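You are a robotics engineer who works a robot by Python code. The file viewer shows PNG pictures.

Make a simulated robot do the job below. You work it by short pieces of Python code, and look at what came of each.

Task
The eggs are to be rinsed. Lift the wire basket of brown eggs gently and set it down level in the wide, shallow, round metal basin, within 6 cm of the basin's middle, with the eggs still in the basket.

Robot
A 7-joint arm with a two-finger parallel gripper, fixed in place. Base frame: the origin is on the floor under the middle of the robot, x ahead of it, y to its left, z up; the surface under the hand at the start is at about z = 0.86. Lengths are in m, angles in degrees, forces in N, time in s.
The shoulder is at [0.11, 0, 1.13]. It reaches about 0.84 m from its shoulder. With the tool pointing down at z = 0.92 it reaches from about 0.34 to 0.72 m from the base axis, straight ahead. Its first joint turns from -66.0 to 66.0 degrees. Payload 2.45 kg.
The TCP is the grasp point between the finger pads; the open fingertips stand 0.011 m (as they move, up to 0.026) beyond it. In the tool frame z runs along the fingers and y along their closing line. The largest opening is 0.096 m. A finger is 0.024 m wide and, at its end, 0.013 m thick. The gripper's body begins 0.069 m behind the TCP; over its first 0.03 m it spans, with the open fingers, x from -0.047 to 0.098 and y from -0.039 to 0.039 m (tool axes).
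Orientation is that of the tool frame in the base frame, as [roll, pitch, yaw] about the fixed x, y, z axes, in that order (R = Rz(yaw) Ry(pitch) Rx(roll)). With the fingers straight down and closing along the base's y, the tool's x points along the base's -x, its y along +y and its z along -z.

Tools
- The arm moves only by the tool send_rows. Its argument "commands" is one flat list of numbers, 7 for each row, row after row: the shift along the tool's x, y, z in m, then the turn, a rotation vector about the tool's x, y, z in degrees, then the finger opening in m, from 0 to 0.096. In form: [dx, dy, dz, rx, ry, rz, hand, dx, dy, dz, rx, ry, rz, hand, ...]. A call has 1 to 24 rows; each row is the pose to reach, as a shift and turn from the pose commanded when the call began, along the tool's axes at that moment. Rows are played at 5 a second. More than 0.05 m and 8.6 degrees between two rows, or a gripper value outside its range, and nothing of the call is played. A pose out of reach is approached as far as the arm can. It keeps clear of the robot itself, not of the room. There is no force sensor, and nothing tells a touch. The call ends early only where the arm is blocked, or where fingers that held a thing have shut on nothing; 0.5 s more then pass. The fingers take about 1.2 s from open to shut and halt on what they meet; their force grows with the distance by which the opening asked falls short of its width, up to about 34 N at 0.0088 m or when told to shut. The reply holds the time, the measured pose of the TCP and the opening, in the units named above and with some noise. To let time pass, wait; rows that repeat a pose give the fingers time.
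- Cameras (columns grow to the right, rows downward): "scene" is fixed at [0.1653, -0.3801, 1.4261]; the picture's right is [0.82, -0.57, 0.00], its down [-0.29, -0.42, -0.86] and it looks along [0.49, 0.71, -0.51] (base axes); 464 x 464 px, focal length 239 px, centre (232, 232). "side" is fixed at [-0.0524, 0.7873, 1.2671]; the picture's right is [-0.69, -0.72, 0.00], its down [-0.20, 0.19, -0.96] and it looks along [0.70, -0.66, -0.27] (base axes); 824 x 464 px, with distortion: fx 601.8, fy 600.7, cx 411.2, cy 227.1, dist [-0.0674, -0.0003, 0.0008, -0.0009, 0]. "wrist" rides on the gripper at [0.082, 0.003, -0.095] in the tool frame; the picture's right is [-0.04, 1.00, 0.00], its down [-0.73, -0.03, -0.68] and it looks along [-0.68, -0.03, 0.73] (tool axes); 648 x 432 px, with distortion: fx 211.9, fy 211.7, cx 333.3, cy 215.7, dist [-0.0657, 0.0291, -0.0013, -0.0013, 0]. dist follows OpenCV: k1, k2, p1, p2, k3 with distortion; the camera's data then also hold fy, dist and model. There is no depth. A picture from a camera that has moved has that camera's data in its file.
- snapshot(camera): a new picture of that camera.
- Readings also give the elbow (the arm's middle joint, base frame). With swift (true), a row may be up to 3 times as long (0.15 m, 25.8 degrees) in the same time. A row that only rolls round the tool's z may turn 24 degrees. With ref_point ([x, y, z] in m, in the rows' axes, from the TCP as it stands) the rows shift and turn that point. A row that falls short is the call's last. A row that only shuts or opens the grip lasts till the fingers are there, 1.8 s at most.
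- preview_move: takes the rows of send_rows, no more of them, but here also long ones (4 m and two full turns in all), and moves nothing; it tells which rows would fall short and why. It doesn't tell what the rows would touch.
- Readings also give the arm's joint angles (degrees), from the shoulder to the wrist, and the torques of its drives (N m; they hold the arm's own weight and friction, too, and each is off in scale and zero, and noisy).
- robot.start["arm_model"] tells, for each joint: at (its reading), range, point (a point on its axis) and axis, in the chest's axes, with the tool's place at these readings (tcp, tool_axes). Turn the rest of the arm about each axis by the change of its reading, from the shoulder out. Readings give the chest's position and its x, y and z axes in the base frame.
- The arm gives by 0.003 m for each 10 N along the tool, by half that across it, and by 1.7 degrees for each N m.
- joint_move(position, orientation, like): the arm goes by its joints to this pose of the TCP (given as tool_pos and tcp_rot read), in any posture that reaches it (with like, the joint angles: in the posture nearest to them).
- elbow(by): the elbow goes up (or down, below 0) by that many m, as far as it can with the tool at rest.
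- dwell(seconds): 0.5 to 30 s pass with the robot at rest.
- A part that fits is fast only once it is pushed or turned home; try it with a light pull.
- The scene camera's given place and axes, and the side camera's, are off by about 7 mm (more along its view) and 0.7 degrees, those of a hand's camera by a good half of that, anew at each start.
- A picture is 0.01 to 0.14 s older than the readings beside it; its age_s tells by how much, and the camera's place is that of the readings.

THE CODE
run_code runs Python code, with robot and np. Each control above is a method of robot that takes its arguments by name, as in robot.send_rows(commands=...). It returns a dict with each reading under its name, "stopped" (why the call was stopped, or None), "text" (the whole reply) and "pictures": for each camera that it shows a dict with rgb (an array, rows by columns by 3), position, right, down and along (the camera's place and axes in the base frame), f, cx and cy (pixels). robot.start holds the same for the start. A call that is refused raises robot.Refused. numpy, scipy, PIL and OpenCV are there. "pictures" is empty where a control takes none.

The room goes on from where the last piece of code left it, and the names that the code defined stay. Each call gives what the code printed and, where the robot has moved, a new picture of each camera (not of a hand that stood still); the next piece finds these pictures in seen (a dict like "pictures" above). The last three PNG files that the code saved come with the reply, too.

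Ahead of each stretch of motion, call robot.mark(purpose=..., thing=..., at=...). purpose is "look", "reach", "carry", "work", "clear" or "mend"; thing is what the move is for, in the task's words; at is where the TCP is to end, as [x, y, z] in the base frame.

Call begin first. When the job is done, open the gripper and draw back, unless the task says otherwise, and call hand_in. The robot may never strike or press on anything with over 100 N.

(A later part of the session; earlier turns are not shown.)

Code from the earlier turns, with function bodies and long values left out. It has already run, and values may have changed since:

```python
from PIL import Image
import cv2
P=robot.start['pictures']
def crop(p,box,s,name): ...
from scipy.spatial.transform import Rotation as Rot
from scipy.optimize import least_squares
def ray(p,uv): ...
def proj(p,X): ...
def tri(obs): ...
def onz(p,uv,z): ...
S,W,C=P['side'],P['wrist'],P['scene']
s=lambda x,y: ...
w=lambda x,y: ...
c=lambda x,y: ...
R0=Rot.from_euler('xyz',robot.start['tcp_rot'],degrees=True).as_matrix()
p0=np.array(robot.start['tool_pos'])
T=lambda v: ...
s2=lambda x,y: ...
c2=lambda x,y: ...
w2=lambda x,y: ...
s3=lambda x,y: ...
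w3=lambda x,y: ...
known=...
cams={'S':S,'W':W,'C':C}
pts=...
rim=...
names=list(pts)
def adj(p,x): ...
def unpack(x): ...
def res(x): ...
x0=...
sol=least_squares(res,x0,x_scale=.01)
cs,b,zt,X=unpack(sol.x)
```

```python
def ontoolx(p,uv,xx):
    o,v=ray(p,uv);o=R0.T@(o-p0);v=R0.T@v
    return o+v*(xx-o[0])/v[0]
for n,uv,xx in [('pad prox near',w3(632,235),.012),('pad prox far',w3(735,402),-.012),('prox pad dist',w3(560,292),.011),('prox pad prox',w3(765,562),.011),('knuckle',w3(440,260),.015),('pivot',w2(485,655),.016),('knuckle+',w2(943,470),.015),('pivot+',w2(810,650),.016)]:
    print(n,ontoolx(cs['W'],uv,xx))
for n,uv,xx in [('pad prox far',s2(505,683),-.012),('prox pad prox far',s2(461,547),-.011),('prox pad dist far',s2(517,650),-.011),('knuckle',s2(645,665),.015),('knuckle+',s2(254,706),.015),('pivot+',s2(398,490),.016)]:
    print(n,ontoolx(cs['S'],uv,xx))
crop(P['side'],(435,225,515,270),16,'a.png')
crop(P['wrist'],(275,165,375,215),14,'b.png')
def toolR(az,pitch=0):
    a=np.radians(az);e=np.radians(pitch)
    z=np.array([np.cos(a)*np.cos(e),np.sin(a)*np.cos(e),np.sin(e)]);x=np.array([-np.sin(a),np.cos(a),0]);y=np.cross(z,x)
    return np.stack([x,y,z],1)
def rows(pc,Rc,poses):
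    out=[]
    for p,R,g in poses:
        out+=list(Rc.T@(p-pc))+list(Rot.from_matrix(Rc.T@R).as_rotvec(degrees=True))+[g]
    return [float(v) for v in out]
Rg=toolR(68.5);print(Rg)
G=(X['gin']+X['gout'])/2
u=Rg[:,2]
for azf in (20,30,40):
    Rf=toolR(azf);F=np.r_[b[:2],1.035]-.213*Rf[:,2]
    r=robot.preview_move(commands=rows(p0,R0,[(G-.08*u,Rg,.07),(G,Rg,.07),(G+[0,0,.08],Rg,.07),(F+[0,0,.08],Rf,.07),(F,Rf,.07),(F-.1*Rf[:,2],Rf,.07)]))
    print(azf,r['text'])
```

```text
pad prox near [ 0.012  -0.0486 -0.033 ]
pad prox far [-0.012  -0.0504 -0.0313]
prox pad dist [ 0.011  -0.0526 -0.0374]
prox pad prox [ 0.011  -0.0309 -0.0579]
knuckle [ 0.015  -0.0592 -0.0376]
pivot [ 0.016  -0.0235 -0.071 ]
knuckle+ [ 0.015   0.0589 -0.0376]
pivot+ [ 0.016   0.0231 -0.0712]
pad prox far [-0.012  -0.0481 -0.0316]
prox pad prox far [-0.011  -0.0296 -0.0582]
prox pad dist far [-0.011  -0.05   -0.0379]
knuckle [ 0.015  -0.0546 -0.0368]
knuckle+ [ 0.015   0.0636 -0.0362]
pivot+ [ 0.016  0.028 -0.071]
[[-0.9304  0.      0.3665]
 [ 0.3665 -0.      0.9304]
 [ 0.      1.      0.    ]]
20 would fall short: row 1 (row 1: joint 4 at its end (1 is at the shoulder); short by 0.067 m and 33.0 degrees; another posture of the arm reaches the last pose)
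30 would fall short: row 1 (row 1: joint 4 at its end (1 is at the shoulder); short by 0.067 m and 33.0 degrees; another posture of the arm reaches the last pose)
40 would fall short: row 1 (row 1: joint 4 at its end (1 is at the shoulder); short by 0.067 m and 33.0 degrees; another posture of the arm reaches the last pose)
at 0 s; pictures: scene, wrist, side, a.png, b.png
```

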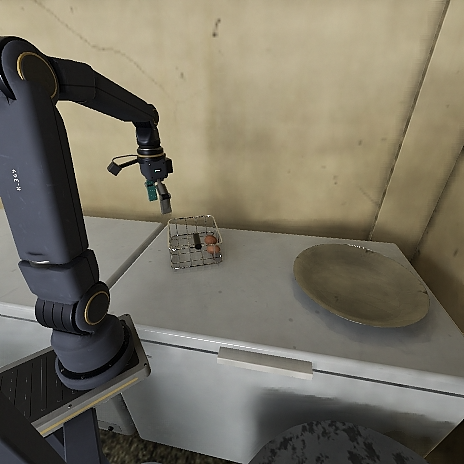

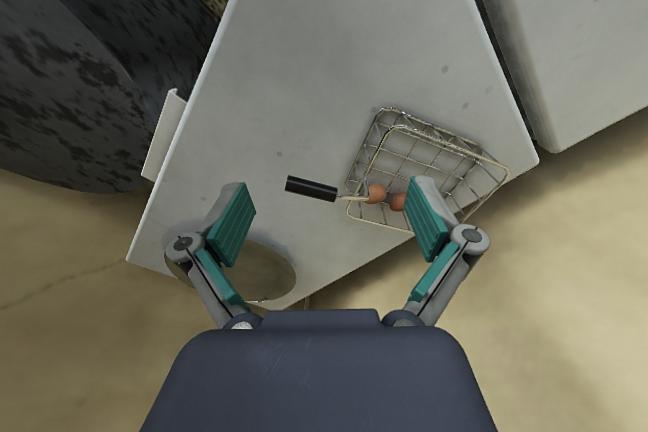

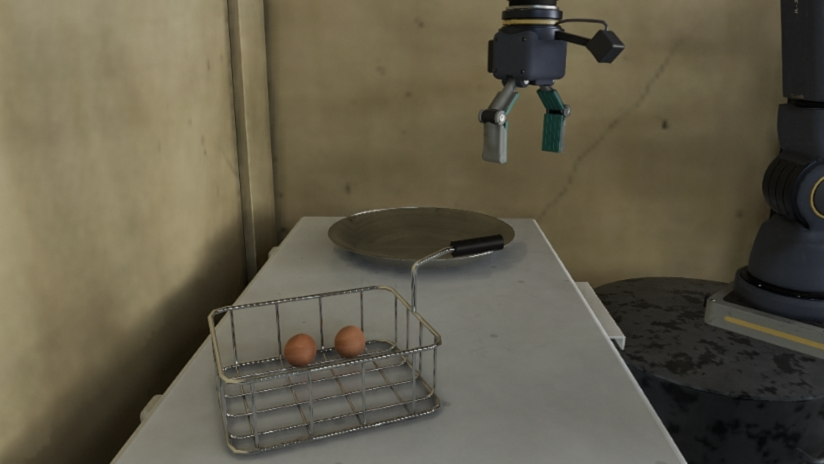

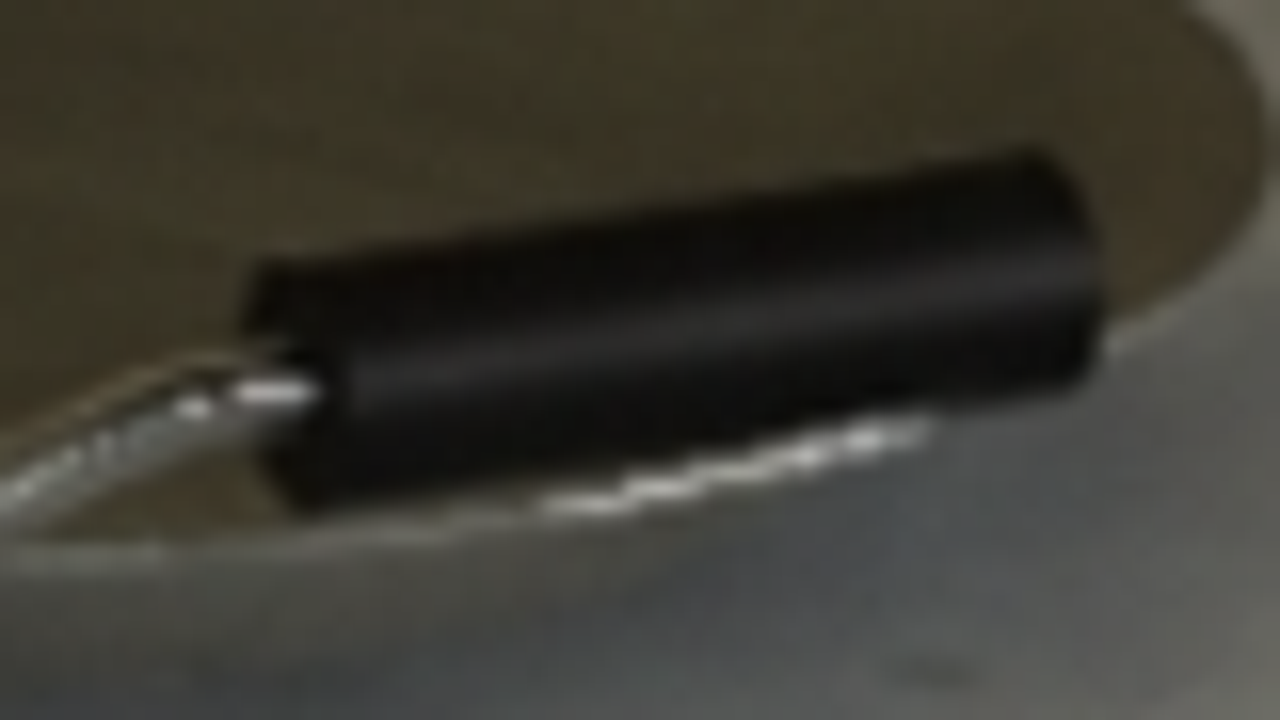

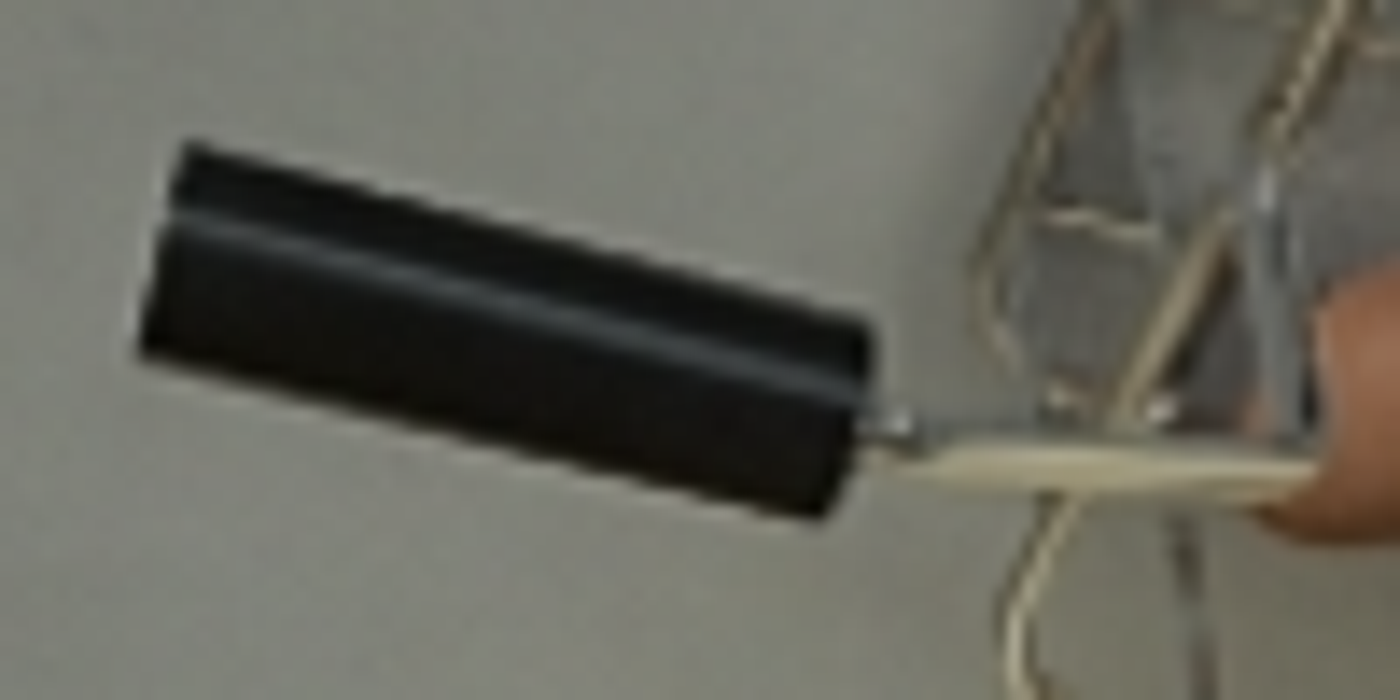

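```python
AM=robot.start['arm_model'];ch=np.array(robot.start['chest position'])
def fk(q):
    R=np.eye(3);t=np.zeros(3);pp=[]
    for i in range(7):
        a=np.array(AM['axis'][i]);a/=np.linalg.norm(a);pt=np.array(AM['point'][i])
        pp.append(R@pt+t+ch)
        Ri=Rot.from_rotvec(a*np.radians(q[i]-AM['at'][i])).as_matrix()
        t=R@(pt-Ri@pt)+t;R=R@Ri
    return R@np.array(AM['tcp'])+t+ch,R@np.array(AM['tool_axes']).T,pp
lim=np.array(AM['range'])
def ik(p,R,q0,wq=2e-5):
    def f(q):
        a,B,_=fk(q);return np.r_[a-p,.2*Rot.from_matrix(R.T@B).as_rotvec(),wq*(q-q0)]
    so=least_squares(f,np.clip(q0,lim[:,0]+.1,lim[:,1]-.1),bounds=(lim[:,0],lim[:,1]));return so.x,np.linalg.norm(so.fun[:6])
q0=np.array(robot.start['joint angles'])
s4=lambda x,y:(435+x/16,225+y/16);w4=lambda x,y:(275+x/14,165+y/14)
gi=tri([(cs['S'],s4(292,385)),(cs['W'],w4(848,425))]);go=tri([(cs['S'],s4(1052,268)),(cs['W'],w4(163,248))])
print(gi,go)
q=np.array([0,0,0,130,60,0,0.])
for nm,p,R in [('pre',G-.07*u,Rg),('G',G,Rg),('up',G+[0,0,.08],Rg)]+[('F%d'%a,np.r_[b[:2],1.035]-.213*toolR(a)[:,2],toolR(a)) for a in (40,30,20,10)]:
    q,e=ik(p,R,q);print(nm,np.round(q,1),round(e,5),fk(q)[2][3],fk(q)[2][5])
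# path with the wrist centre going round the shoulder
from scipy.spatial.transform import Slerp
Lw=.2166
def path(n,pe,Re):
    w0=p0-Lw*R0[:,2];w1=pe-Lw*Re[:,2];sl=Slerp([0,1],Rot.from_matrix([R0,Re]));out=[]
    for i in range(1,n+1):
        t=i/n;t=t*t*(3-2*t)
        R=sl(t).as_matrix();wv=w0+(w1-w0)*t
        wv[1]=w0[1]+(w1[1]-w0[1])*np.sin(t*np.pi/2)
        wv[2]=w0[2]+(w1[2]-w0[2])*(.5*t+.5*(1-np.cos(t*np.pi/2)))
        out.append((wv+Lw*R[:,2],R,.096))
    return out
pa=path(20,G-.07*u,Rg);q=q0
for p,R,g in pa:
    q,e=ik(p,R,q);print(p,np.round(q),round(e,4))
print(robot.preview_move(commands=rows(p0,R0,pa+[(G,Rg,.096)]))['text'])
```

```text
(array([0.4471, 0.2432, 1.0267]), [array([-0.0051,  0.0224]), array([ 0.0115, -0.0069])]) (array([0.4209, 0.1791, 1.0292]), [array([-0.1147, -0.0324]), array([-0.054 , -0.1136])])
pre [  33.2   50.2   19.   143.9   93.9   76.  -103. ] 3e-05 [ 0.3369 -0.1376  1.3155] [ 0.3285 -0.055   1.0283]
G [  23.6   52.2   26.5  140.3  108.9   72.9 -105. ] 0.0 [ 0.363  -0.097   1.3072] [0.3541 0.0101 1.0283]
up [ 27.1  32.8  32.4 144.2 111.3  71.7 -89.6] 1e-05 [ 0.2906 -0.0758  1.3874] [0.3541 0.0101 1.1083]
F40 [ 45.5  71.7   7.1  58.6  89.2  80.5 -40.5] 4e-05 [ 0.3338 -0.2223  1.2044] [ 0.5265 -0.3756  1.035 ]
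F30 [ 45.8  61.    8.7  84.5 101.3  73.6 -58.1] 1e-05 [ 0.3194 -0.2092  1.2615] [ 0.4836 -0.3143  1.035 ]
F20 [ 43.8  54.5  10.4 102.7 117.8  71.  -73.9] 1e-05 [ 0.3148 -0.1895  1.2944] [ 0.452  -0.2464  1.035 ]
F10 [ 39.1  50.7  12.8 115.7 137.5  72.8 -87.8] 1e-05 [ 0.3215 -0.1639  1.3123] [ 0.4326 -0.1741  1.035 ]
[0.3449 0.2394 1.1704] [-44.   2.   2. 105.   0.  72.  46.] 0.0
[0.3459 0.2367 1.1667] [-43.   1.   1. 107.   1.  69.  45.] 0.0
[0.3476 0.2325 1.1609] [-42.  -0.   0. 110.   3.  66.  42.] 0.0
[0.35   0.2269 1.1535] [-41.  -2.  -1. 114.   7.  61.  39.] 0.0
[0.3531 0.2202 1.1447] [-40.  -4.  -3. 119.  11.  55.  34.] 0.0
[0.3569 0.2126 1.135 ] [-39.  -6.  -7. 124.  17.  50.  26.] 0.0
[0.3613 0.2045 1.1247] [-38.  -7. -11. 129.  26.  44.  16.] 0.0
[0.3662 0.1961 1.1141] [-38.  -7. -16. 134.  38.  40.   1.] 0.0
[0.3715 0.1877 1.1034] [-37.  -6. -21. 138.  53.  39. -17.] 0.0
[0.3769 0.1797 1.0929] [-34.  -3. -25. 142.  68.  43. -36.] 0.0
[0.3823 0.1723 1.0827] [-30.   2. -28. 145.  81.  50. -53.] 0.0
[0.3875 0.1658 1.073 ] [-26.   9. -30. 147.  89.  61. -65.] 0.0
[0.3922 0.1603 1.0639] [-21.  18. -30. 147.  93.  71. -74.] 0.0035
[0.3964 0.1558 1.0556] [-16.  26. -28. 147.  96.  81. -81.] 0.0042
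[0.4    0.1524 1.048 ] [-12.  33. -26. 147.  98.  89. -87.] 0.0025
[0.4029 0.1499 1.0414] [ -9.  38. -23. 147. 100.  95. -92.] 0.0
[0.4051 0.1483 1.036 ] [ -7.  43. -21. 146. 100. 100. -95.] 0.0
[0.4066 0.1473 1.0319] [ -5.  47. -19. 145. 101. 103. -97.] 0.0
[0.4076 0.1467 1.0292] [ -4.  49. -18. 144. 101. 105. -99.] 0.0
[0.4079 0.1465 1.0283] [ -4.  50. -18. 144. 101. 106. -99.] 0.0
would fall short: row 13, 14 (row 13: joint 4 at its end (1 is at the shoulder); short by 0.005 m and 3.0 degrees; another posture of the arm reaches the last pose)
at 0 s; pictures: scene, wrist, side
```

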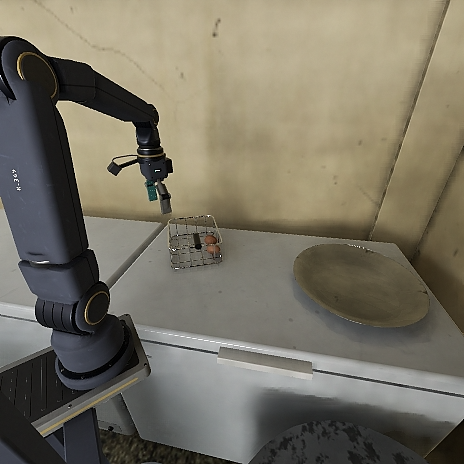

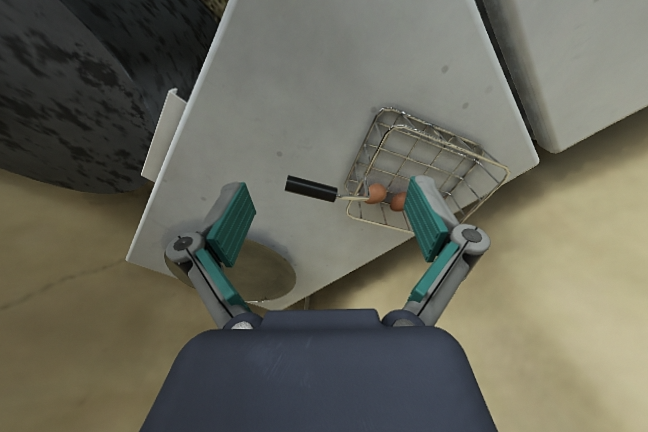

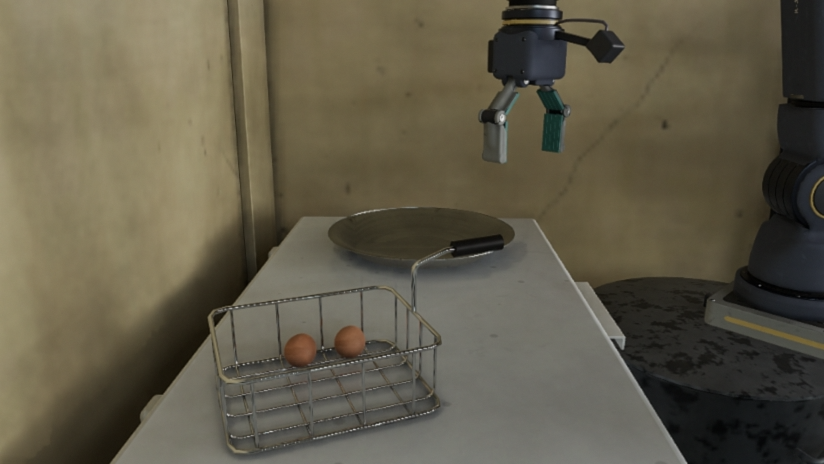

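```python
gi_,go_=gi[0],go[0];G=(gi_+go_)/2
def fingerpts(g):
    yk=g/2+.011;zk=-.071+np.sqrt(.049**2-(yk-.0233)**2);out=[]
    for sg in(-1,1):
        for x in(-.012,0,.012):
            for y in(g/2,g/2+.016):
                for z in np.linspace(zk,zk+.049,8):out.append([x,sg*y,z])
    return np.array(out)
def clear(p,R,g):
    Q=fingerpts(g)@R.T+p;d=gi_-go_;L=np.linalg.norm(d);d/=L
    a=(Q-go_)@d;rad=np.linalg.norm(Q-go_-np.outer(a,d),axis=1)
    return np.hypot(np.maximum(0,np.maximum(-a,a-L)),np.maximum(0,rad-.0105)).min()
def path(n,pe,Re,ge):
    w0=p0-Lw*R0[:,2];w1=pe-Lw*Re[:,2];sl=Slerp([0,1],Rot.from_matrix([R0,Re]));out=[]
    for i in range(1,n+1):
        t=i/n;t=t*t*(3-2*t)
        R=sl(t).as_matrix();wv=w0+(w1-w0)*t
        wv[0]+=.02*np.sin(np.pi*t)
        wv[1]=w0[1]+(w1[1]-w0[1])*np.sin(t*np.pi/2)-.03*np.sin(np.pi*t**1.6)
        wv[2]=w0[2]+(w1[2]-w0[2])*(.6*t+.4*(1-np.cos(t*np.pi/2)))
        out.append((wv+Lw*R[:,2],R,.096 if i<4 else max(ge,.096-.004*(i-3))))
    return out
Rg=toolR(68.4,0);u=Rg[:,2];pre=G-.07*u
pa=path(22,pre,Rg,.064);q=q0
for p,R,g in pa:
    q,e=ik(p,R,q);print(p,np.round(q),round(e,4),round(g,3),round(clear(p,R,g),3))
print(robot.preview_move(commands=rows(p0,R0,pa+[(G,Rg,.064)]))['text'])
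Rf=toolR(30);F=np.r_[b[:2],1.035]-.213*Rf[:,2]
print(robot.preview_move(commands=rows(p0,R0,pa[1::2]+[(G,Rg,.064),(G+[0,0,.08],Rg,.064),(F+[0,0,.08],Rf,.064),(F,Rf,.064),(F-.1*Rf[:,2],Rf,.064)]))['text'])
```

```text
[0.3452 0.2395 1.1704] [-44.   2.   2. 105.   0.  72.  46.] 0.0 0.096 0.134
[0.3471 0.2371 1.1667] [-43.   2.   1. 107.   1.  70.  45.] 0.0 0.096 0.128
[0.3503 0.233  1.161 ] [-42.   0.   0. 109.   3.  66.  43.] 0.0 0.096 0.12
[0.3545 0.2271 1.1536] [-41.  -1.  -1. 113.   5.  62.  39.] 0.0 0.092 0.108
[0.3597 0.2197 1.1449] [-40.  -2.  -3. 116.   9.  57.  35.] 0.0 0.088 0.094
[0.3657 0.2106 1.1353] [-38.  -4.  -6. 121.  14.  52.  28.] 0.0 0.084 0.08
[0.3722 0.2002 1.1252] [-36.  -5.  -9. 125.  21.  47.  19.] 0.0 0.08 0.066
[0.3789 0.1887 1.1149] [-35.  -5. -13. 129.  31.  44.   6.] 0.0 0.076 0.053
[0.3855 0.1767 1.1047] [-33.  -4. -18. 133.  43.  42.  -9.] 0.0 0.072 0.044
[0.3917 0.1648 1.0948] [-30.  -2. -22. 137.  56.  44. -26.] 0.0 0.068 0.038
[0.3971 0.1536 1.0853] [-26.   2. -25. 139.  67.  48. -41.] 0.0 0.064 0.037
[0.4016 0.144  1.0764] [-22.   7. -27. 141.  76.  55. -55.] 0.0 0.064 0.04
[0.405  0.1366 1.0682] [-17.  12. -28. 143.  83.  63. -65.] 0.0 0.064 0.042
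[0.4074 0.1319 1.0606] [-13.  19. -28. 144.  87.  71. -73.] 0.0 0.064 0.042
[0.4089 0.13   1.0537] [ -9.  25. -26. 144.  91.  79. -80.] 0.0 0.064 0.04
[0.4096 0.1306 1.0475] [ -6.  31. -24. 145.  93.  85. -85.] 0.0 0.064 0.037
[0.4097 0.133  1.042 ] [ -4.  36. -22. 145.  96.  91. -89.] 0.0 0.064 0.034
[0.4095 0.1364 1.0372] [ -2.  40. -19. 145.  97.  95. -93.] 0.0 0.064 0.03
[0.4091 0.14   1.0334] [ -1.  44. -17. 144.  98.  98. -96.] 0.0 0.064 0.028
[0.4087 0.1432 1.0305] [ -1.  47. -16. 144.  99. 101. -98.] 0.0 0.064 0.026
[0.4084 0.1453 1.0286] [ -0.  49. -15. 144. 100. 102. -99.] 0.0 0.064 0.025
[0.4082 0.1461 1.028 ] [  -0.   49.  -14.  144.  100.  103. -100.] 0.0 0.064 0.024
every row is in reach
every row is in reach
at 0 s; pictures: scene, wrist, side
```

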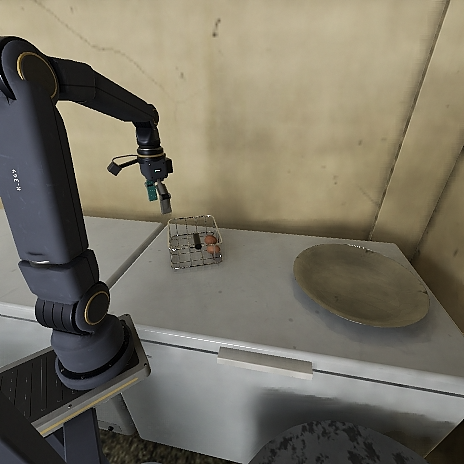

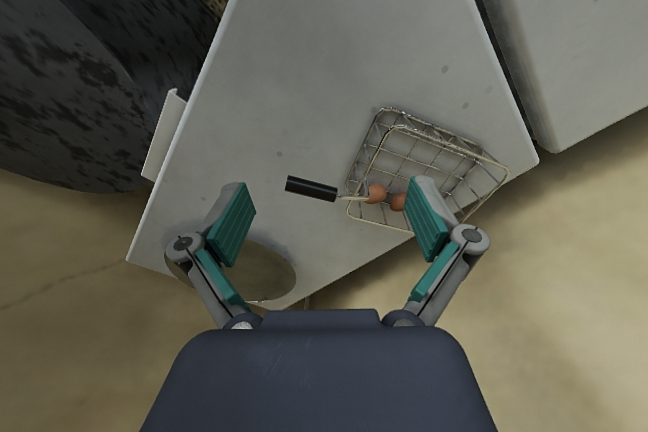

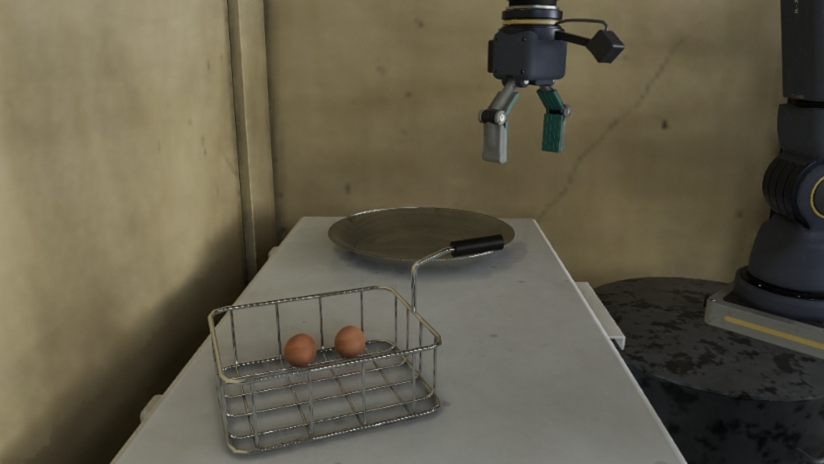

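```python
pc,Rc=p0.copy(),R0.copy();log=[]
def go_rows(poses):
    global pc,Rc
    r=robot.send_rows(commands=rows(pc,Rc,poses));pc,Rc=poses[-1][0].copy(),poses[-1][1].copy()
    log.append(r);print(r['text']);print('stopped',r['stopped'])
    Rm=Rot.from_euler('xyz',r['tcp_rot'],degrees=True).as_matrix()
    print('err',np.array(r['tool_pos'])-pc,Rot.from_matrix(Rc.T@Rm).as_rotvec(degrees=True))
    return r
robot.mark(purpose='reach',thing='wire basket of brown eggs',at=[float(v) for v in G])
r=go_rows(pa)
```

```text
clock: 4.8
tool_pos: [0.4093, 0.1445, 1.0277]
tcp_rot: [90.0, 0.1, 158.6]
grip_width: 0.064
joint angles: [3.2, 48.7, -11.1, 143.2, 99.1, 100.2, -99.9]
joint torques: [0.65, -8.19, 0.55, 0.32, -0.21, 1.91, 0.04]
elbow: [0.3698, -0.0198, 1.3223]
joints allow a turn about the tool's z of: [270.0, -70.0]
chest position: [0.1106, -0.0003, 1.1293]
chest axes: [[1.0, 0.0, 0.0], [0.0, 1.0, 0.0], [0.0, 0.0, 1.0]]
stopped None
err [ 0.0011 -0.0016 -0.0003] [-0.0002  0.2    -0.1   ]
at 5 s; pictures: scene, wrist, side
```

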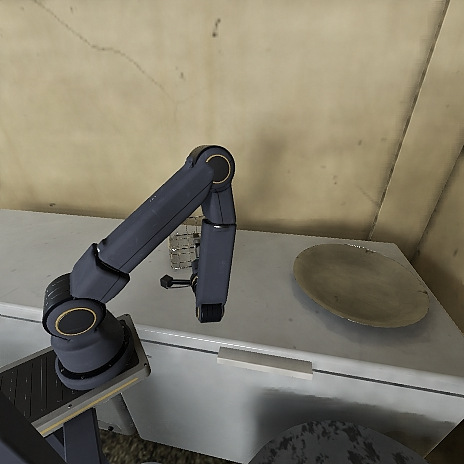

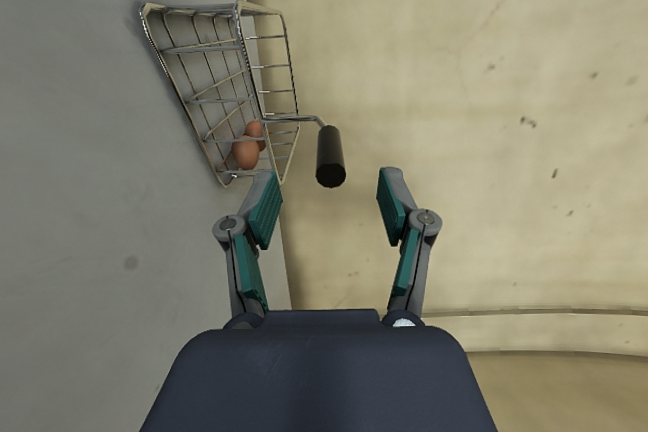

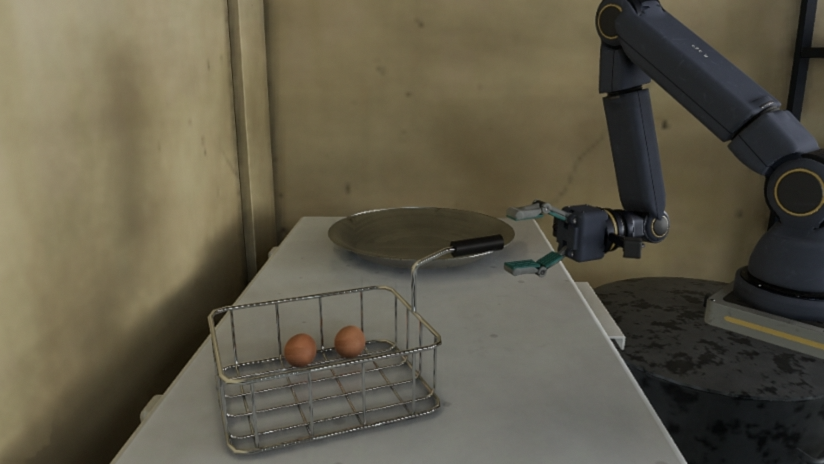

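```python
P1=dict(seen);r1=r
crop(P1['wrist'],(230,100,430,260),7,'a.png')
crop(P1['side'],(435,190,595,290),9,'b.png')
crop(P1['wrist'],(110,0,360,280),4,'c.png')
print({k:v for k,v in P1['wrist'].items() if k!='rgb'})
```

```text
{'position': array([0.2977, 0.0878, 1.0319]), 'right': array([ 0.0363, -0.0148,  0.9992]), 'down': array([ 0.4358, -0.8995, -0.0292]), 'along': array([ 0.8993,  0.4365, -0.0262]), 'f': 211.9, 'cx': 333.3, 'cy': 215.7, 'fy': 211.7, 'dist': array([-0.0657,  0.0291, -0.0013, -0.0013,  0.    ]), 'model': 'radial', 'age_s': 0.104}
at 5 s; pictures: a.png, b.png, c.png
```

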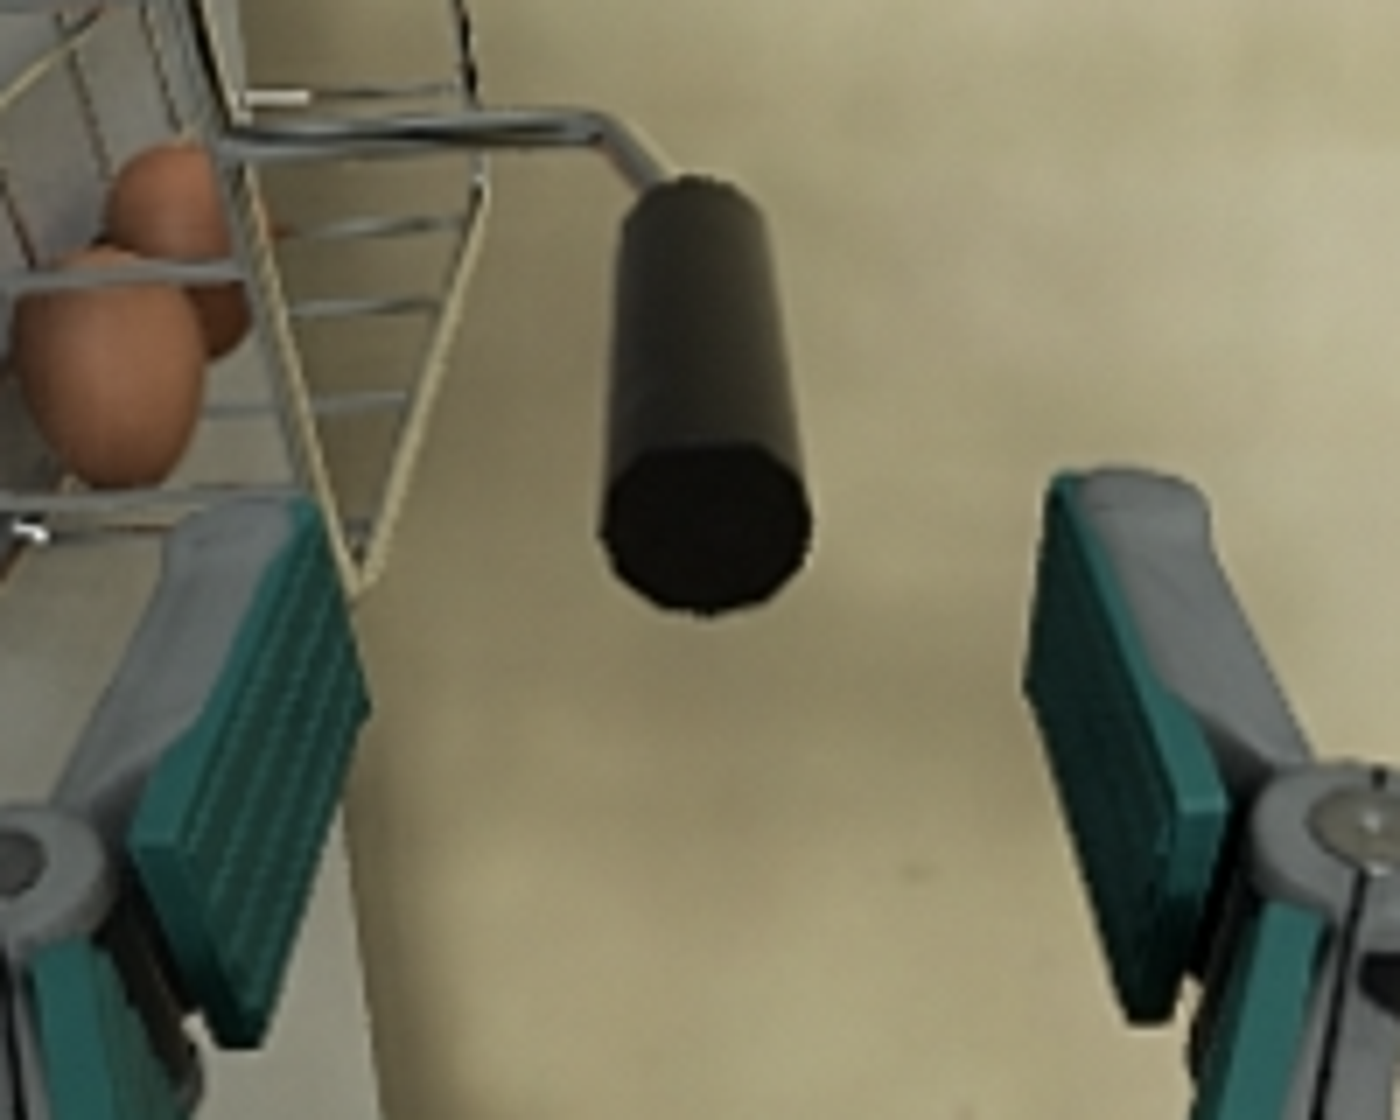

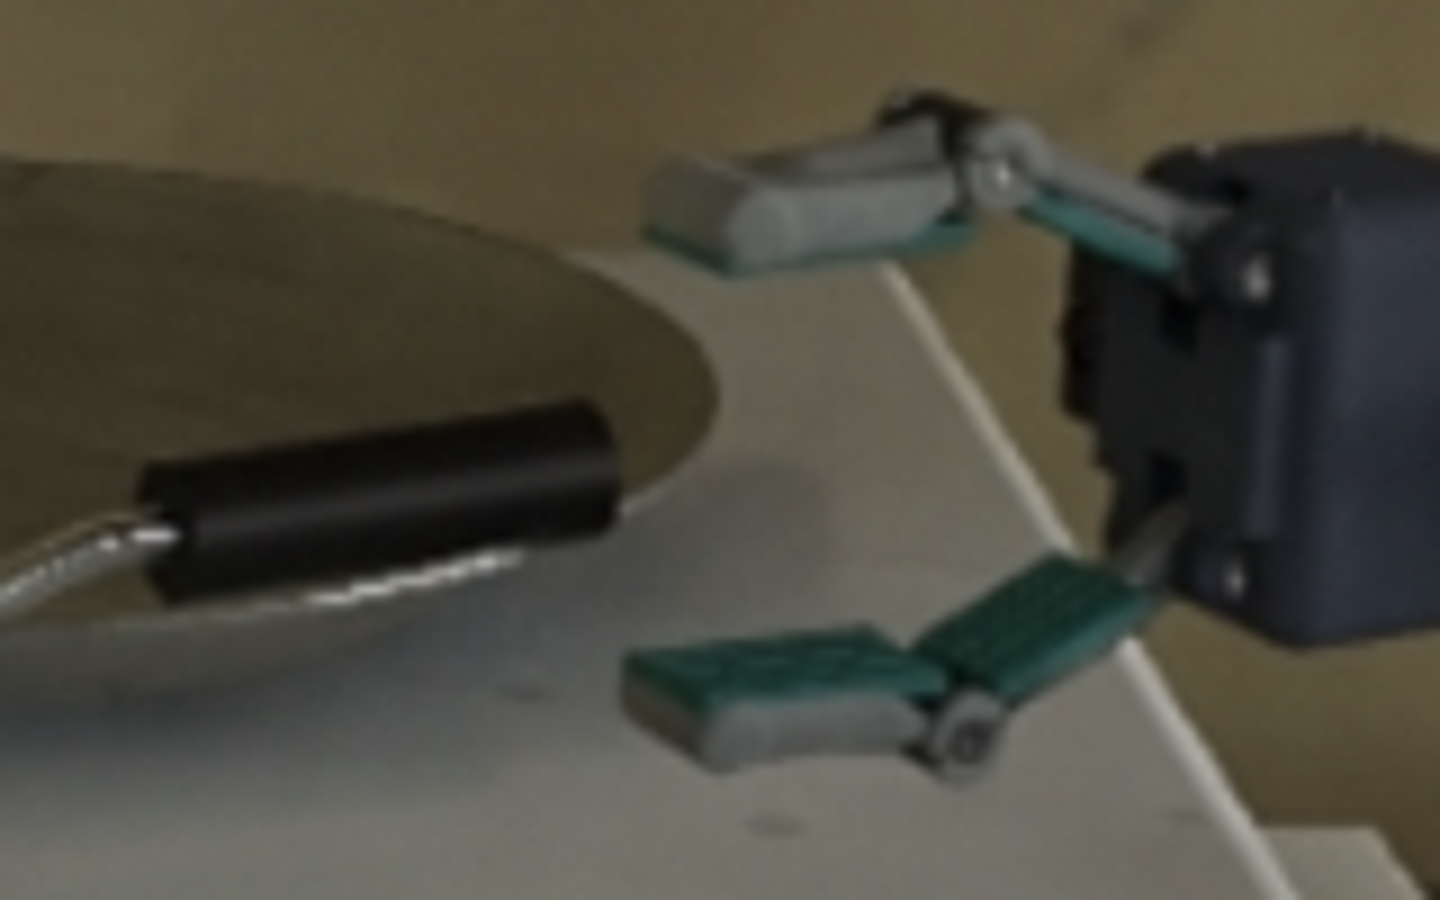

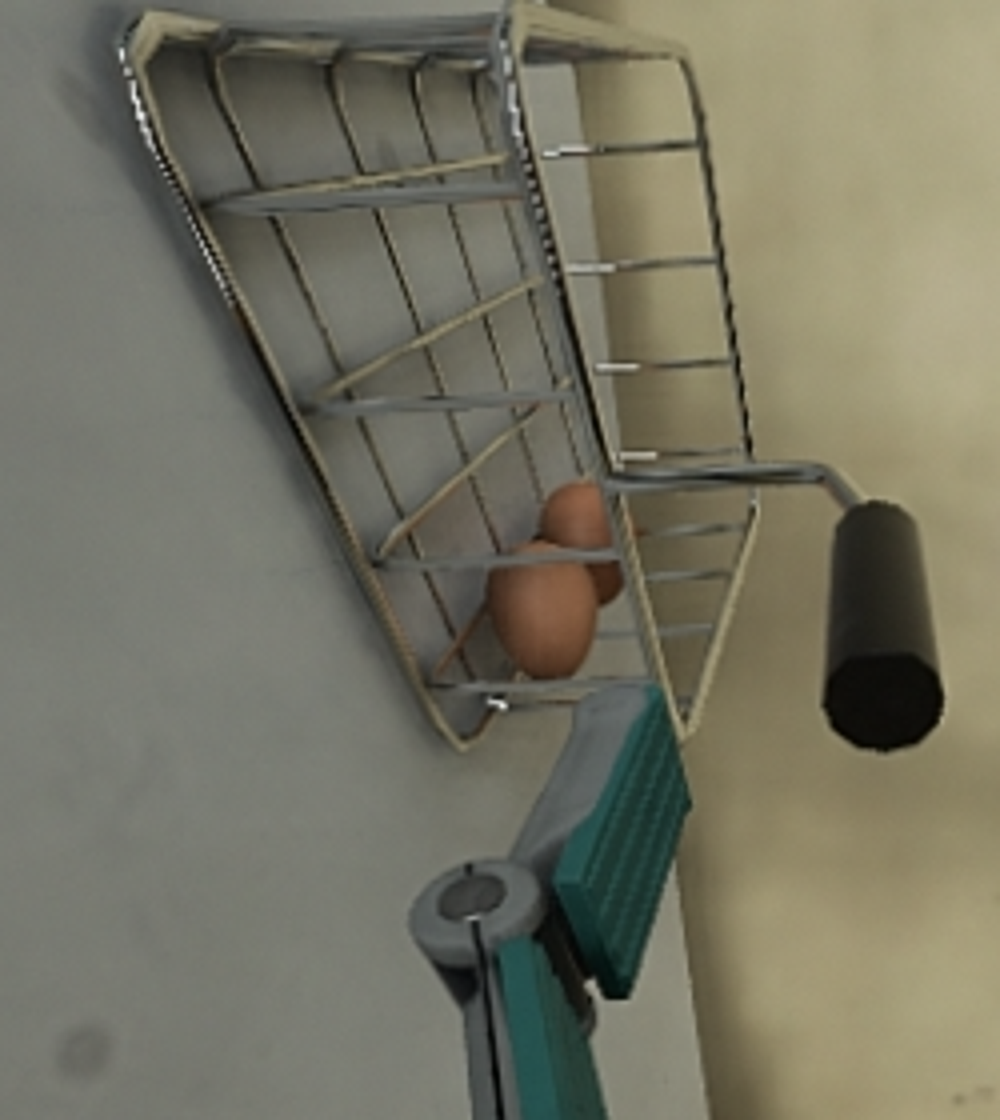

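```python
def adj(p,x):
    q=dict(p);B=np.stack([p['right'],p['down'],p['along']],1);B2=B@Rot.from_rotvec(x[3:]).as_matrix()
    q['position']=p['position']+B@x[:3];q['right'],q['down'],q['along']=B2.T;return q
R1=Rot.from_euler('xyz',r1['tcp_rot'],degrees=True).as_matrix();p1=np.array(r1['tool_pos']);T1=lambda v:p1+R1@np.array(v)
v1=lambda x,y:(230+x/7,100+y/7);v2=lambda x,y:(110+x/4,y/4);s5=lambda x,y:(435+x/9,190+y/9)
cams['V']=P1['wrist'];idx={'S':0,'W':1,'C':2,'V':1}
zt_=.011+np.sqrt(.049**2-(.043-.0233)**2)-np.sqrt(.049**2-(.059-.0233)**2);print(zt_)
known2=known+[('V',T1([.012,-.032,zt_]),v1(318,502)),('V',T1([-.012,-.032,zt_]),v1(373,710)),('V',T1([.012,.032,zt_]),v1(1050,478)),('V',T1([-.012,.032,zt_]),v1(1023,686)),
('S',T1([.012,-.032,zt_]),s5(705,697)),('S',T1([-.012,-.032,zt_]),s5(624,652)),('S',T1([.012,.032,zt_]),s5(730,277)),('S',T1([-.012,.032,zt_]),s5(644,240))]
pts['gin']=dict(S=s4(292,385),W=w4(848,425),V=v1(695,243))
pts['gout']=dict(S=s4(1052,268),W=w4(163,248),C=c(241,258),V=v1(706,528))
pts['bend']['V']=v1(592,125);pts['root']['V']=v1(222,140);pts['egg1']['V']=v1(112,365)
pts['sp1']['V']=v2(85,1052);pts['sp2']['V']=v2(90,110);pts['b1']['V']=v2(143,25);pts['b3']['V']=v2(463,747);pts['t3']['V']=v2(685,738);pts['t1']['V']=v2(512,15)
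def unpack(x):
    return {k:adj(cams[k],x[6*i:6*i+6]) for k,i in idx.items()},x[18:22],x[22],dict(zip(names,x[23:].reshape(-1,3)))
known0=known;known=known2
x0=sol.x.copy();x0[:18]=0
sol=least_squares(res,x0,x_scale=.01,loss='soft_l1')
cs,b,zt,X=unpack(sol.x)
print(sol.cost,len(sol.fun));print(sol.x[:18].reshape(3,6));print('basin',b,'zt',zt)
for n in names:print(n,X[n],R1.T@(X[n]-p1),[np.round(proj(cs[k],X[n])[0]-uv,1) for k,uv in pts[n].items()])
for k,Xk,uv in known: print(k,proj(cs[k],Xk)[0]-uv)
for i in range(4):
    rr=robot.snapshot(camera='wrist');print(rr.get('tool_pos'),rr.get('tcp_rot'),rr.get('joint torques'),rr.get('clock'))
```

```text
0.022301943695678
37.54049619514059 228
[[-0.0017 -0.0006  0.0057 -0.0017 -0.0039 -0.0033]
 [ 0.0017  0.0012  0.0034 -0.0056  0.0039  0.0037]
 [-0.0019 -0.0038 -0.0009  0.0161 -0.003   0.0014]]
basin [ 0.856  -0.1002  0.8993  0.2031] zt 0.8619863593057876
gin [0.4477 0.2429 1.028 ] [0.0002 0.0003 0.1056] [array([0. , 0.1]), array([ 0.3, -0.5]), array([0.3, 0.3])]
gout [0.4229 0.1778 1.0295] [-0.0005  0.0018  0.036 ] [array([-0.2,  0.2]), array([-0.2, -0.2]), array([0.4, 0.3]), array([ 0.2, -0.1])]
bend [0.4683 0.2925 1.0104] [-0.0009 -0.0173  0.1593] [array([-0.2, -0.4]), array([ 0.1, -0.9]), array([-0. ,  0.3])]
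root [0.4681 0.2934 0.95  ] [-0.0003 -0.0777  0.1601] [array([-0.3,  0.3]), array([-0.5, -2.1]), array([0.8, 0.1])]
egg1 [0.5567 0.3297 0.8874] [-0.0694 -0.1404  0.2262] [array([-0.1, -0.2]), array([-0.4,  0.4]), array([-0.4, -0.2]), array([-0.6, -0.2])]
egg2 [0.5826 0.3932 0.8868] [-0.0704 -0.141   0.2948] [array([0.1, 0.1]), array([0.3, 0.3]), array([0.1, 0.3])]
t1 [0.3814 0.3347 0.9518] [ 0.0955 -0.0757  0.1669] [array([ 0.9, -0.1]), array([ 2.1, -1.3]), array([-2.4, -1. ]), array([-0.2,  1.4])]
t2 [0.4702 0.5514 0.9503] [ 0.0919 -0.0773  0.4011] [array([0.7, 0.9]), array([0.6, 3.1]), array([ 0.2, -0.6])]
t3 [0.556  0.2641 0.9513] [-0.0928 -0.0766  0.1649] [array([-0.6, -1. ]), array([-0.9, -0.3]), array([0.1, 0. ]), array([-0.7, -0.6])]
t4 [0.6433 0.4845 0.9474] [-0.0937 -0.0805  0.4019] [array([-0., -0.]), array([-0. ,  0.2])]
b1 [0.3816 0.3358 0.8699] [ 0.0958 -0.1576  0.168 ] [array([-0.3, -1.7]), array([ 1.6, -0.4]), array([-1.5, -1.6]), array([-1.3,  0.6])]
b2 [0.4707 0.5494 0.8654] [ 0.0908 -0.1622  0.3994] [array([0.9, 0.7]), array([1.7, 4.1]), array([1.6, 0.1])]
b3 [0.5554 0.2634 0.8678] [-0.0924 -0.16    0.1641] [array([-0.6, -0.9]), array([-0.8, -0.6]), array([ 0.3, -1.1]), array([-1. , -0.3])]
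sp1 [0.4647 0.1289 0.862 ] [-0.057  -0.1658  0.0057] [array([ 0.3, -0. ]), array([0.2, 0.4]), array([ 0.3, -0.2]), array([-0.1, -0.1])]
sp2 [0.3869 0.3151 0.8619] [ 0.0834 -0.1656  0.1506] [array([-0.3, -0.5]), array([-0. ,  1.1]), array([-0.3, -0.2])]
sp3 [ 0.5726 -0.0834  0.8619] [-0.2349 -0.1662 -0.1527] [array([ 0., -0.]), array([-0., -0.])]
sp4 [ 0.6587 -0.1085  0.8622] [-0.3242 -0.166  -0.1445] [array([0. , 0.3]), array([ 0.1, -0. ])]
cor [ 1.2531 -0.0524  0.86  ] [-0.8572 -0.1692  0.1245] [array([-0. , -0.1]), array([-0. ,  0.1])]
cor2 [ 0.8188 -0.4702  0.8623] [-0.6052 -0.1664 -0.4229] [array([0.2, 0.1]), array([0.1, 0.2])]
mk [ 1.0358 -0.0444  0.8957] [-0.652  -0.1331  0.0528] [array([-0.1, -0.3]), array([ 0.1, -0.1]), array([-0.1,  0.4])]
mk2 [ 0.9677 -0.2646  0.8948] [-0.6689 -0.134  -0.1772] [array([-0.1, -0.1]), array([-0. ,  0.2])]
S [0.8972 0.222 ]
S [ 0.1511 -0.3859]
S [ 0.5831 -0.0635]
C [-0.5319  0.2077]
C [ 0.058  -0.0117]
W [ 2.0682 -3.0441]
W [ 1.7144 -2.4724]
W [ 0.8961 -3.1232]
W [-0.3006 -1.4952]
V [0.1749 0.5191]
V [0.0104 0.6794]
V [-0.8247 -0.0984]
V [-0.5724  0.8171]
S [-0.205   0.2181]
S [-0.4025 -0.3445]
S [-0.526   0.5251]
S [-0.4441  0.1698]
None None None None
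None None None None
None None None None
None None None None
at 5 s; pictures: none, as the robot has not moved
```

```python
Rg=toolR(68.5,-0.5);u=Rg[:,2]
Gt=(X['gin']+X['gout'])/2+.003*u;print(Gt)
def seg(pa_,Ra,pb,Rb,n,ga,gb):
    sl=Slerp([0,1],Rot.from_matrix([Ra,Rb]));out=[]
    for i in range(1,n+1):
        t=i/n;e=t*t*(3-2*t);out.append((pa_+(pb-pa_)*e,sl(e).as_matrix(),ga+(gb-ga)*t))
    return out
robot.mark(purpose='reach',thing='wire basket of brown eggs',at=[float(v) for v in Gt])
r=go_rows(seg(pc,Rc,Gt,Rg,7,.064,.04)+[(Gt,Rg,g) for g in(.032,.025,.018,0.0)])
```

```text
[0.4364 0.2132 1.0287]
clock: 8.1
tool_pos: [0.4372, 0.2137, 1.0289]
tcp_rot: [90.7, -0.2, 158.8]
grip_width: 0.0222
joint angles: [-5.0, 46.8, -2.5, 139.6, 114.3, 93.6, -94.9]
joint torques: [0.33, -9.25, 1.2, -0.53, -0.15, 2.97, -0.02]
elbow: [0.3638, 0.0187, 1.3308]
joints allow a turn about the tool's z of: [280.0, -90.0]
chest position: [0.1106, -0.0003, 1.1293]
chest axes: [[1.0, 0.0, 0.0], [0.0, 1.0, 0.0], [0.0, 0.0, 1.0]]
stopped None
err [0.0008 0.0005 0.0002] [0.2005 0.3021 0.1968]
at 8 s; pictures: scene, wrist, side
```

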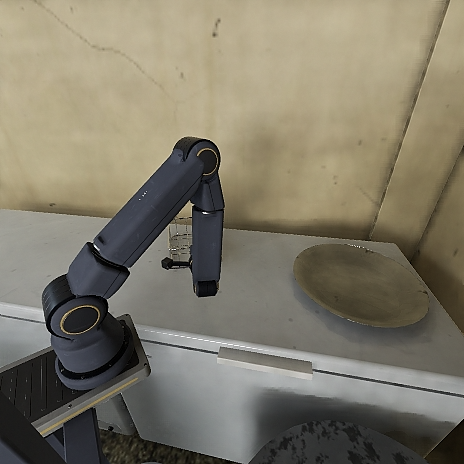

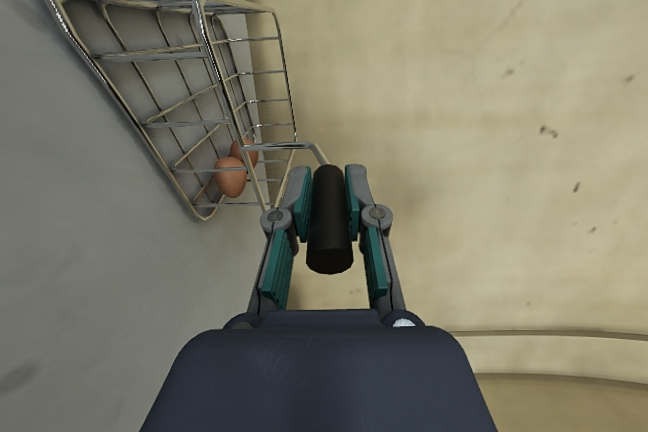

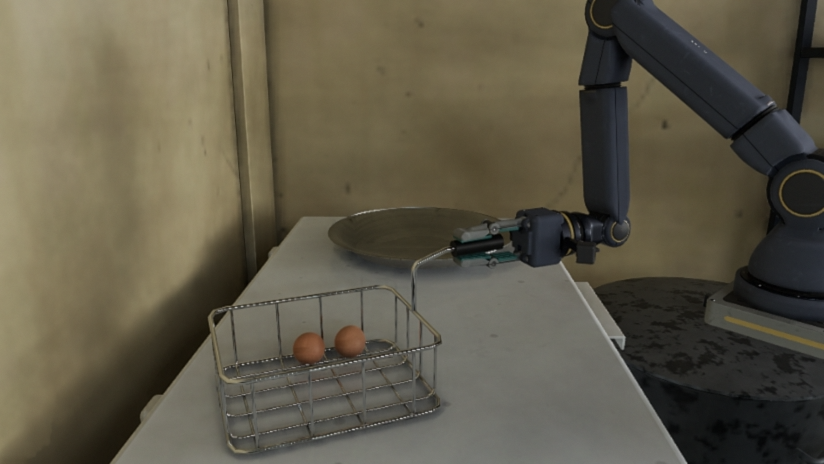

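```python
P2=dict(seen);r2=r
Rf=toolR(30);F=np.r_[b[:2],1.035]-.21*Rf[:,2]
robot.mark(purpose='carry',thing='wire basket of brown eggs',at=[float(v) for v in F])
r=go_rows(seg(pc,Rc,Gt+[0,0,.075],toolR(68.5,1.0),12,0,0))
```

```text
clock: 10.8
tool_pos: [0.4375, 0.2117, 1.1022]
tcp_rot: [89.2, -0.1, 158.7]
grip_width: 0.0222
joint angles: [-4.4, 30.9, -2.1, 142.8, 113.9, 89.3, -83.7]
joint torques: [0.32, -9.66, 2.06, -3.4, 0.71, 5.15, -0.08]
elbow: [0.2999, 0.0119, 1.3916]
joints allow a turn about the tool's z of: [260.0, -90.0]
chest position: [0.1107, -0.0003, 1.1293]
chest axes: [[1.0, 0.0, -0.0001], [0.0, 1.0, 0.0], [0.0001, 0.0, 1.0]]
stopped None
err [ 0.0011 -0.0015 -0.0015] [0.2002 0.1984 0.1031]
at 11 s; pictures: scene, wrist, side
```

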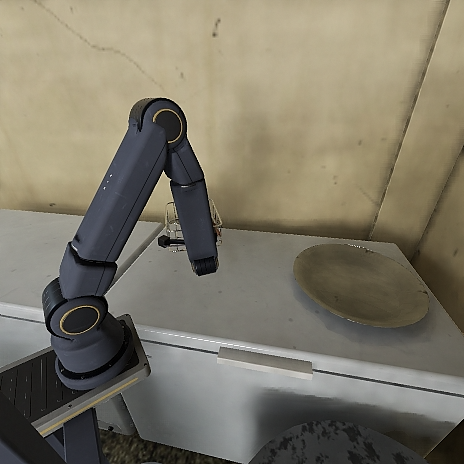

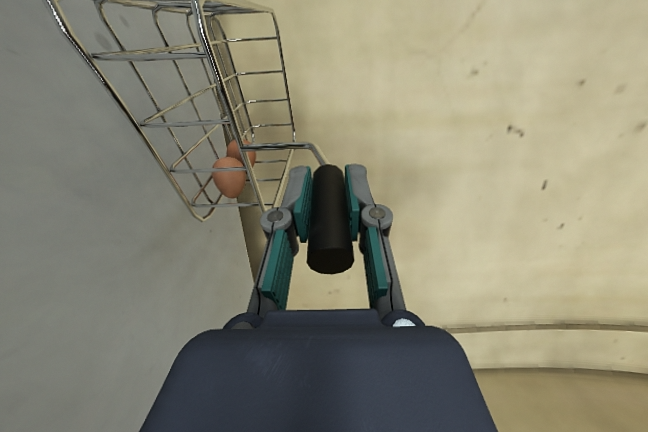

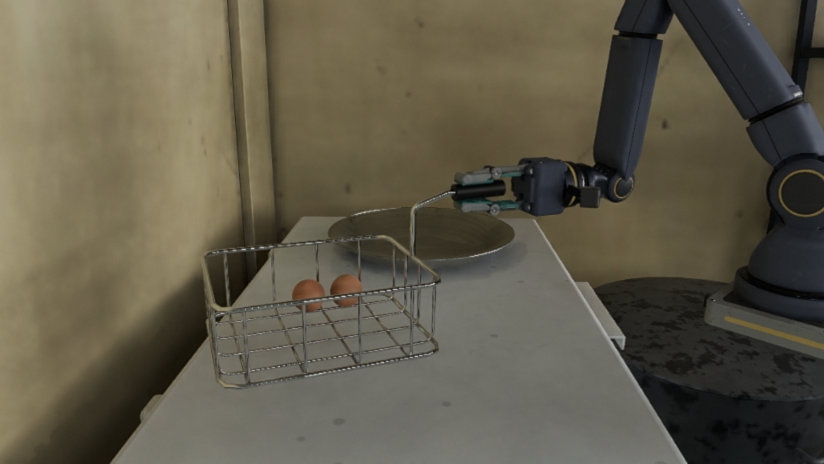

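```python
P3=dict(seen);r3=r
from PIL import ImageDraw
def overlay(p,cam,Q,box,sc,name):
    im=Image.fromarray(p['rgb']).crop(box);im=im.resize((im.width*sc,im.height*sc),Image.BICUBIC);d=ImageDraw.Draw(im)
    for uv in proj(cam,np.array(Q)):
        x,y=(uv[0]-box[0])*sc,(uv[1]-box[1])*sc;d.ellipse((x-3,y-3,x+3,y+3),fill='red')
    im.save(name)
kn=['t1','t2','t3','t4','b1','b2','b3','root','bend']
Q0=np.array([X[n] for n in kn])
dp=np.array(r3['tool_pos'])-np.array(r2['tool_pos'])
overlay(P3['side'],cs['S'],Q0+dp,(190,160,540,400),4,'a.png')
overlay(P['side'],cs['S'],Q0,(190,224,540,464),4,'b.png')
bc=Q0[:4].mean(0);off=toolR(68.5).T@(bc-Gt);print(bc,off)
# wall line from table's back edge
print(onz(cs['C'],c(1222,241),.862),onz(cs['C'],c(400,170),.862),onz(cs['W'],w2(1078,325),.862))
im=np.mean([pp['scene']['rgb'].astype(float) for pp in(P,P1,P2,P3)],0)[235:335,285:440]
im=np.clip((im-50)*3,0,255).astype(np.uint8);Image.fromarray(im).resize((155*8,800),Image.BICUBIC).save('c.png')
```

```text
[0.5127 0.4087 0.9502] [ 0.0006 -0.0785  0.2099]
[ 1.2504 -0.0532  0.862 ] [0.7304 0.4637 0.862 ] [0.5039 0.6908 0.862 ]
at 11 s; pictures: a.png, b.png, c.png
```

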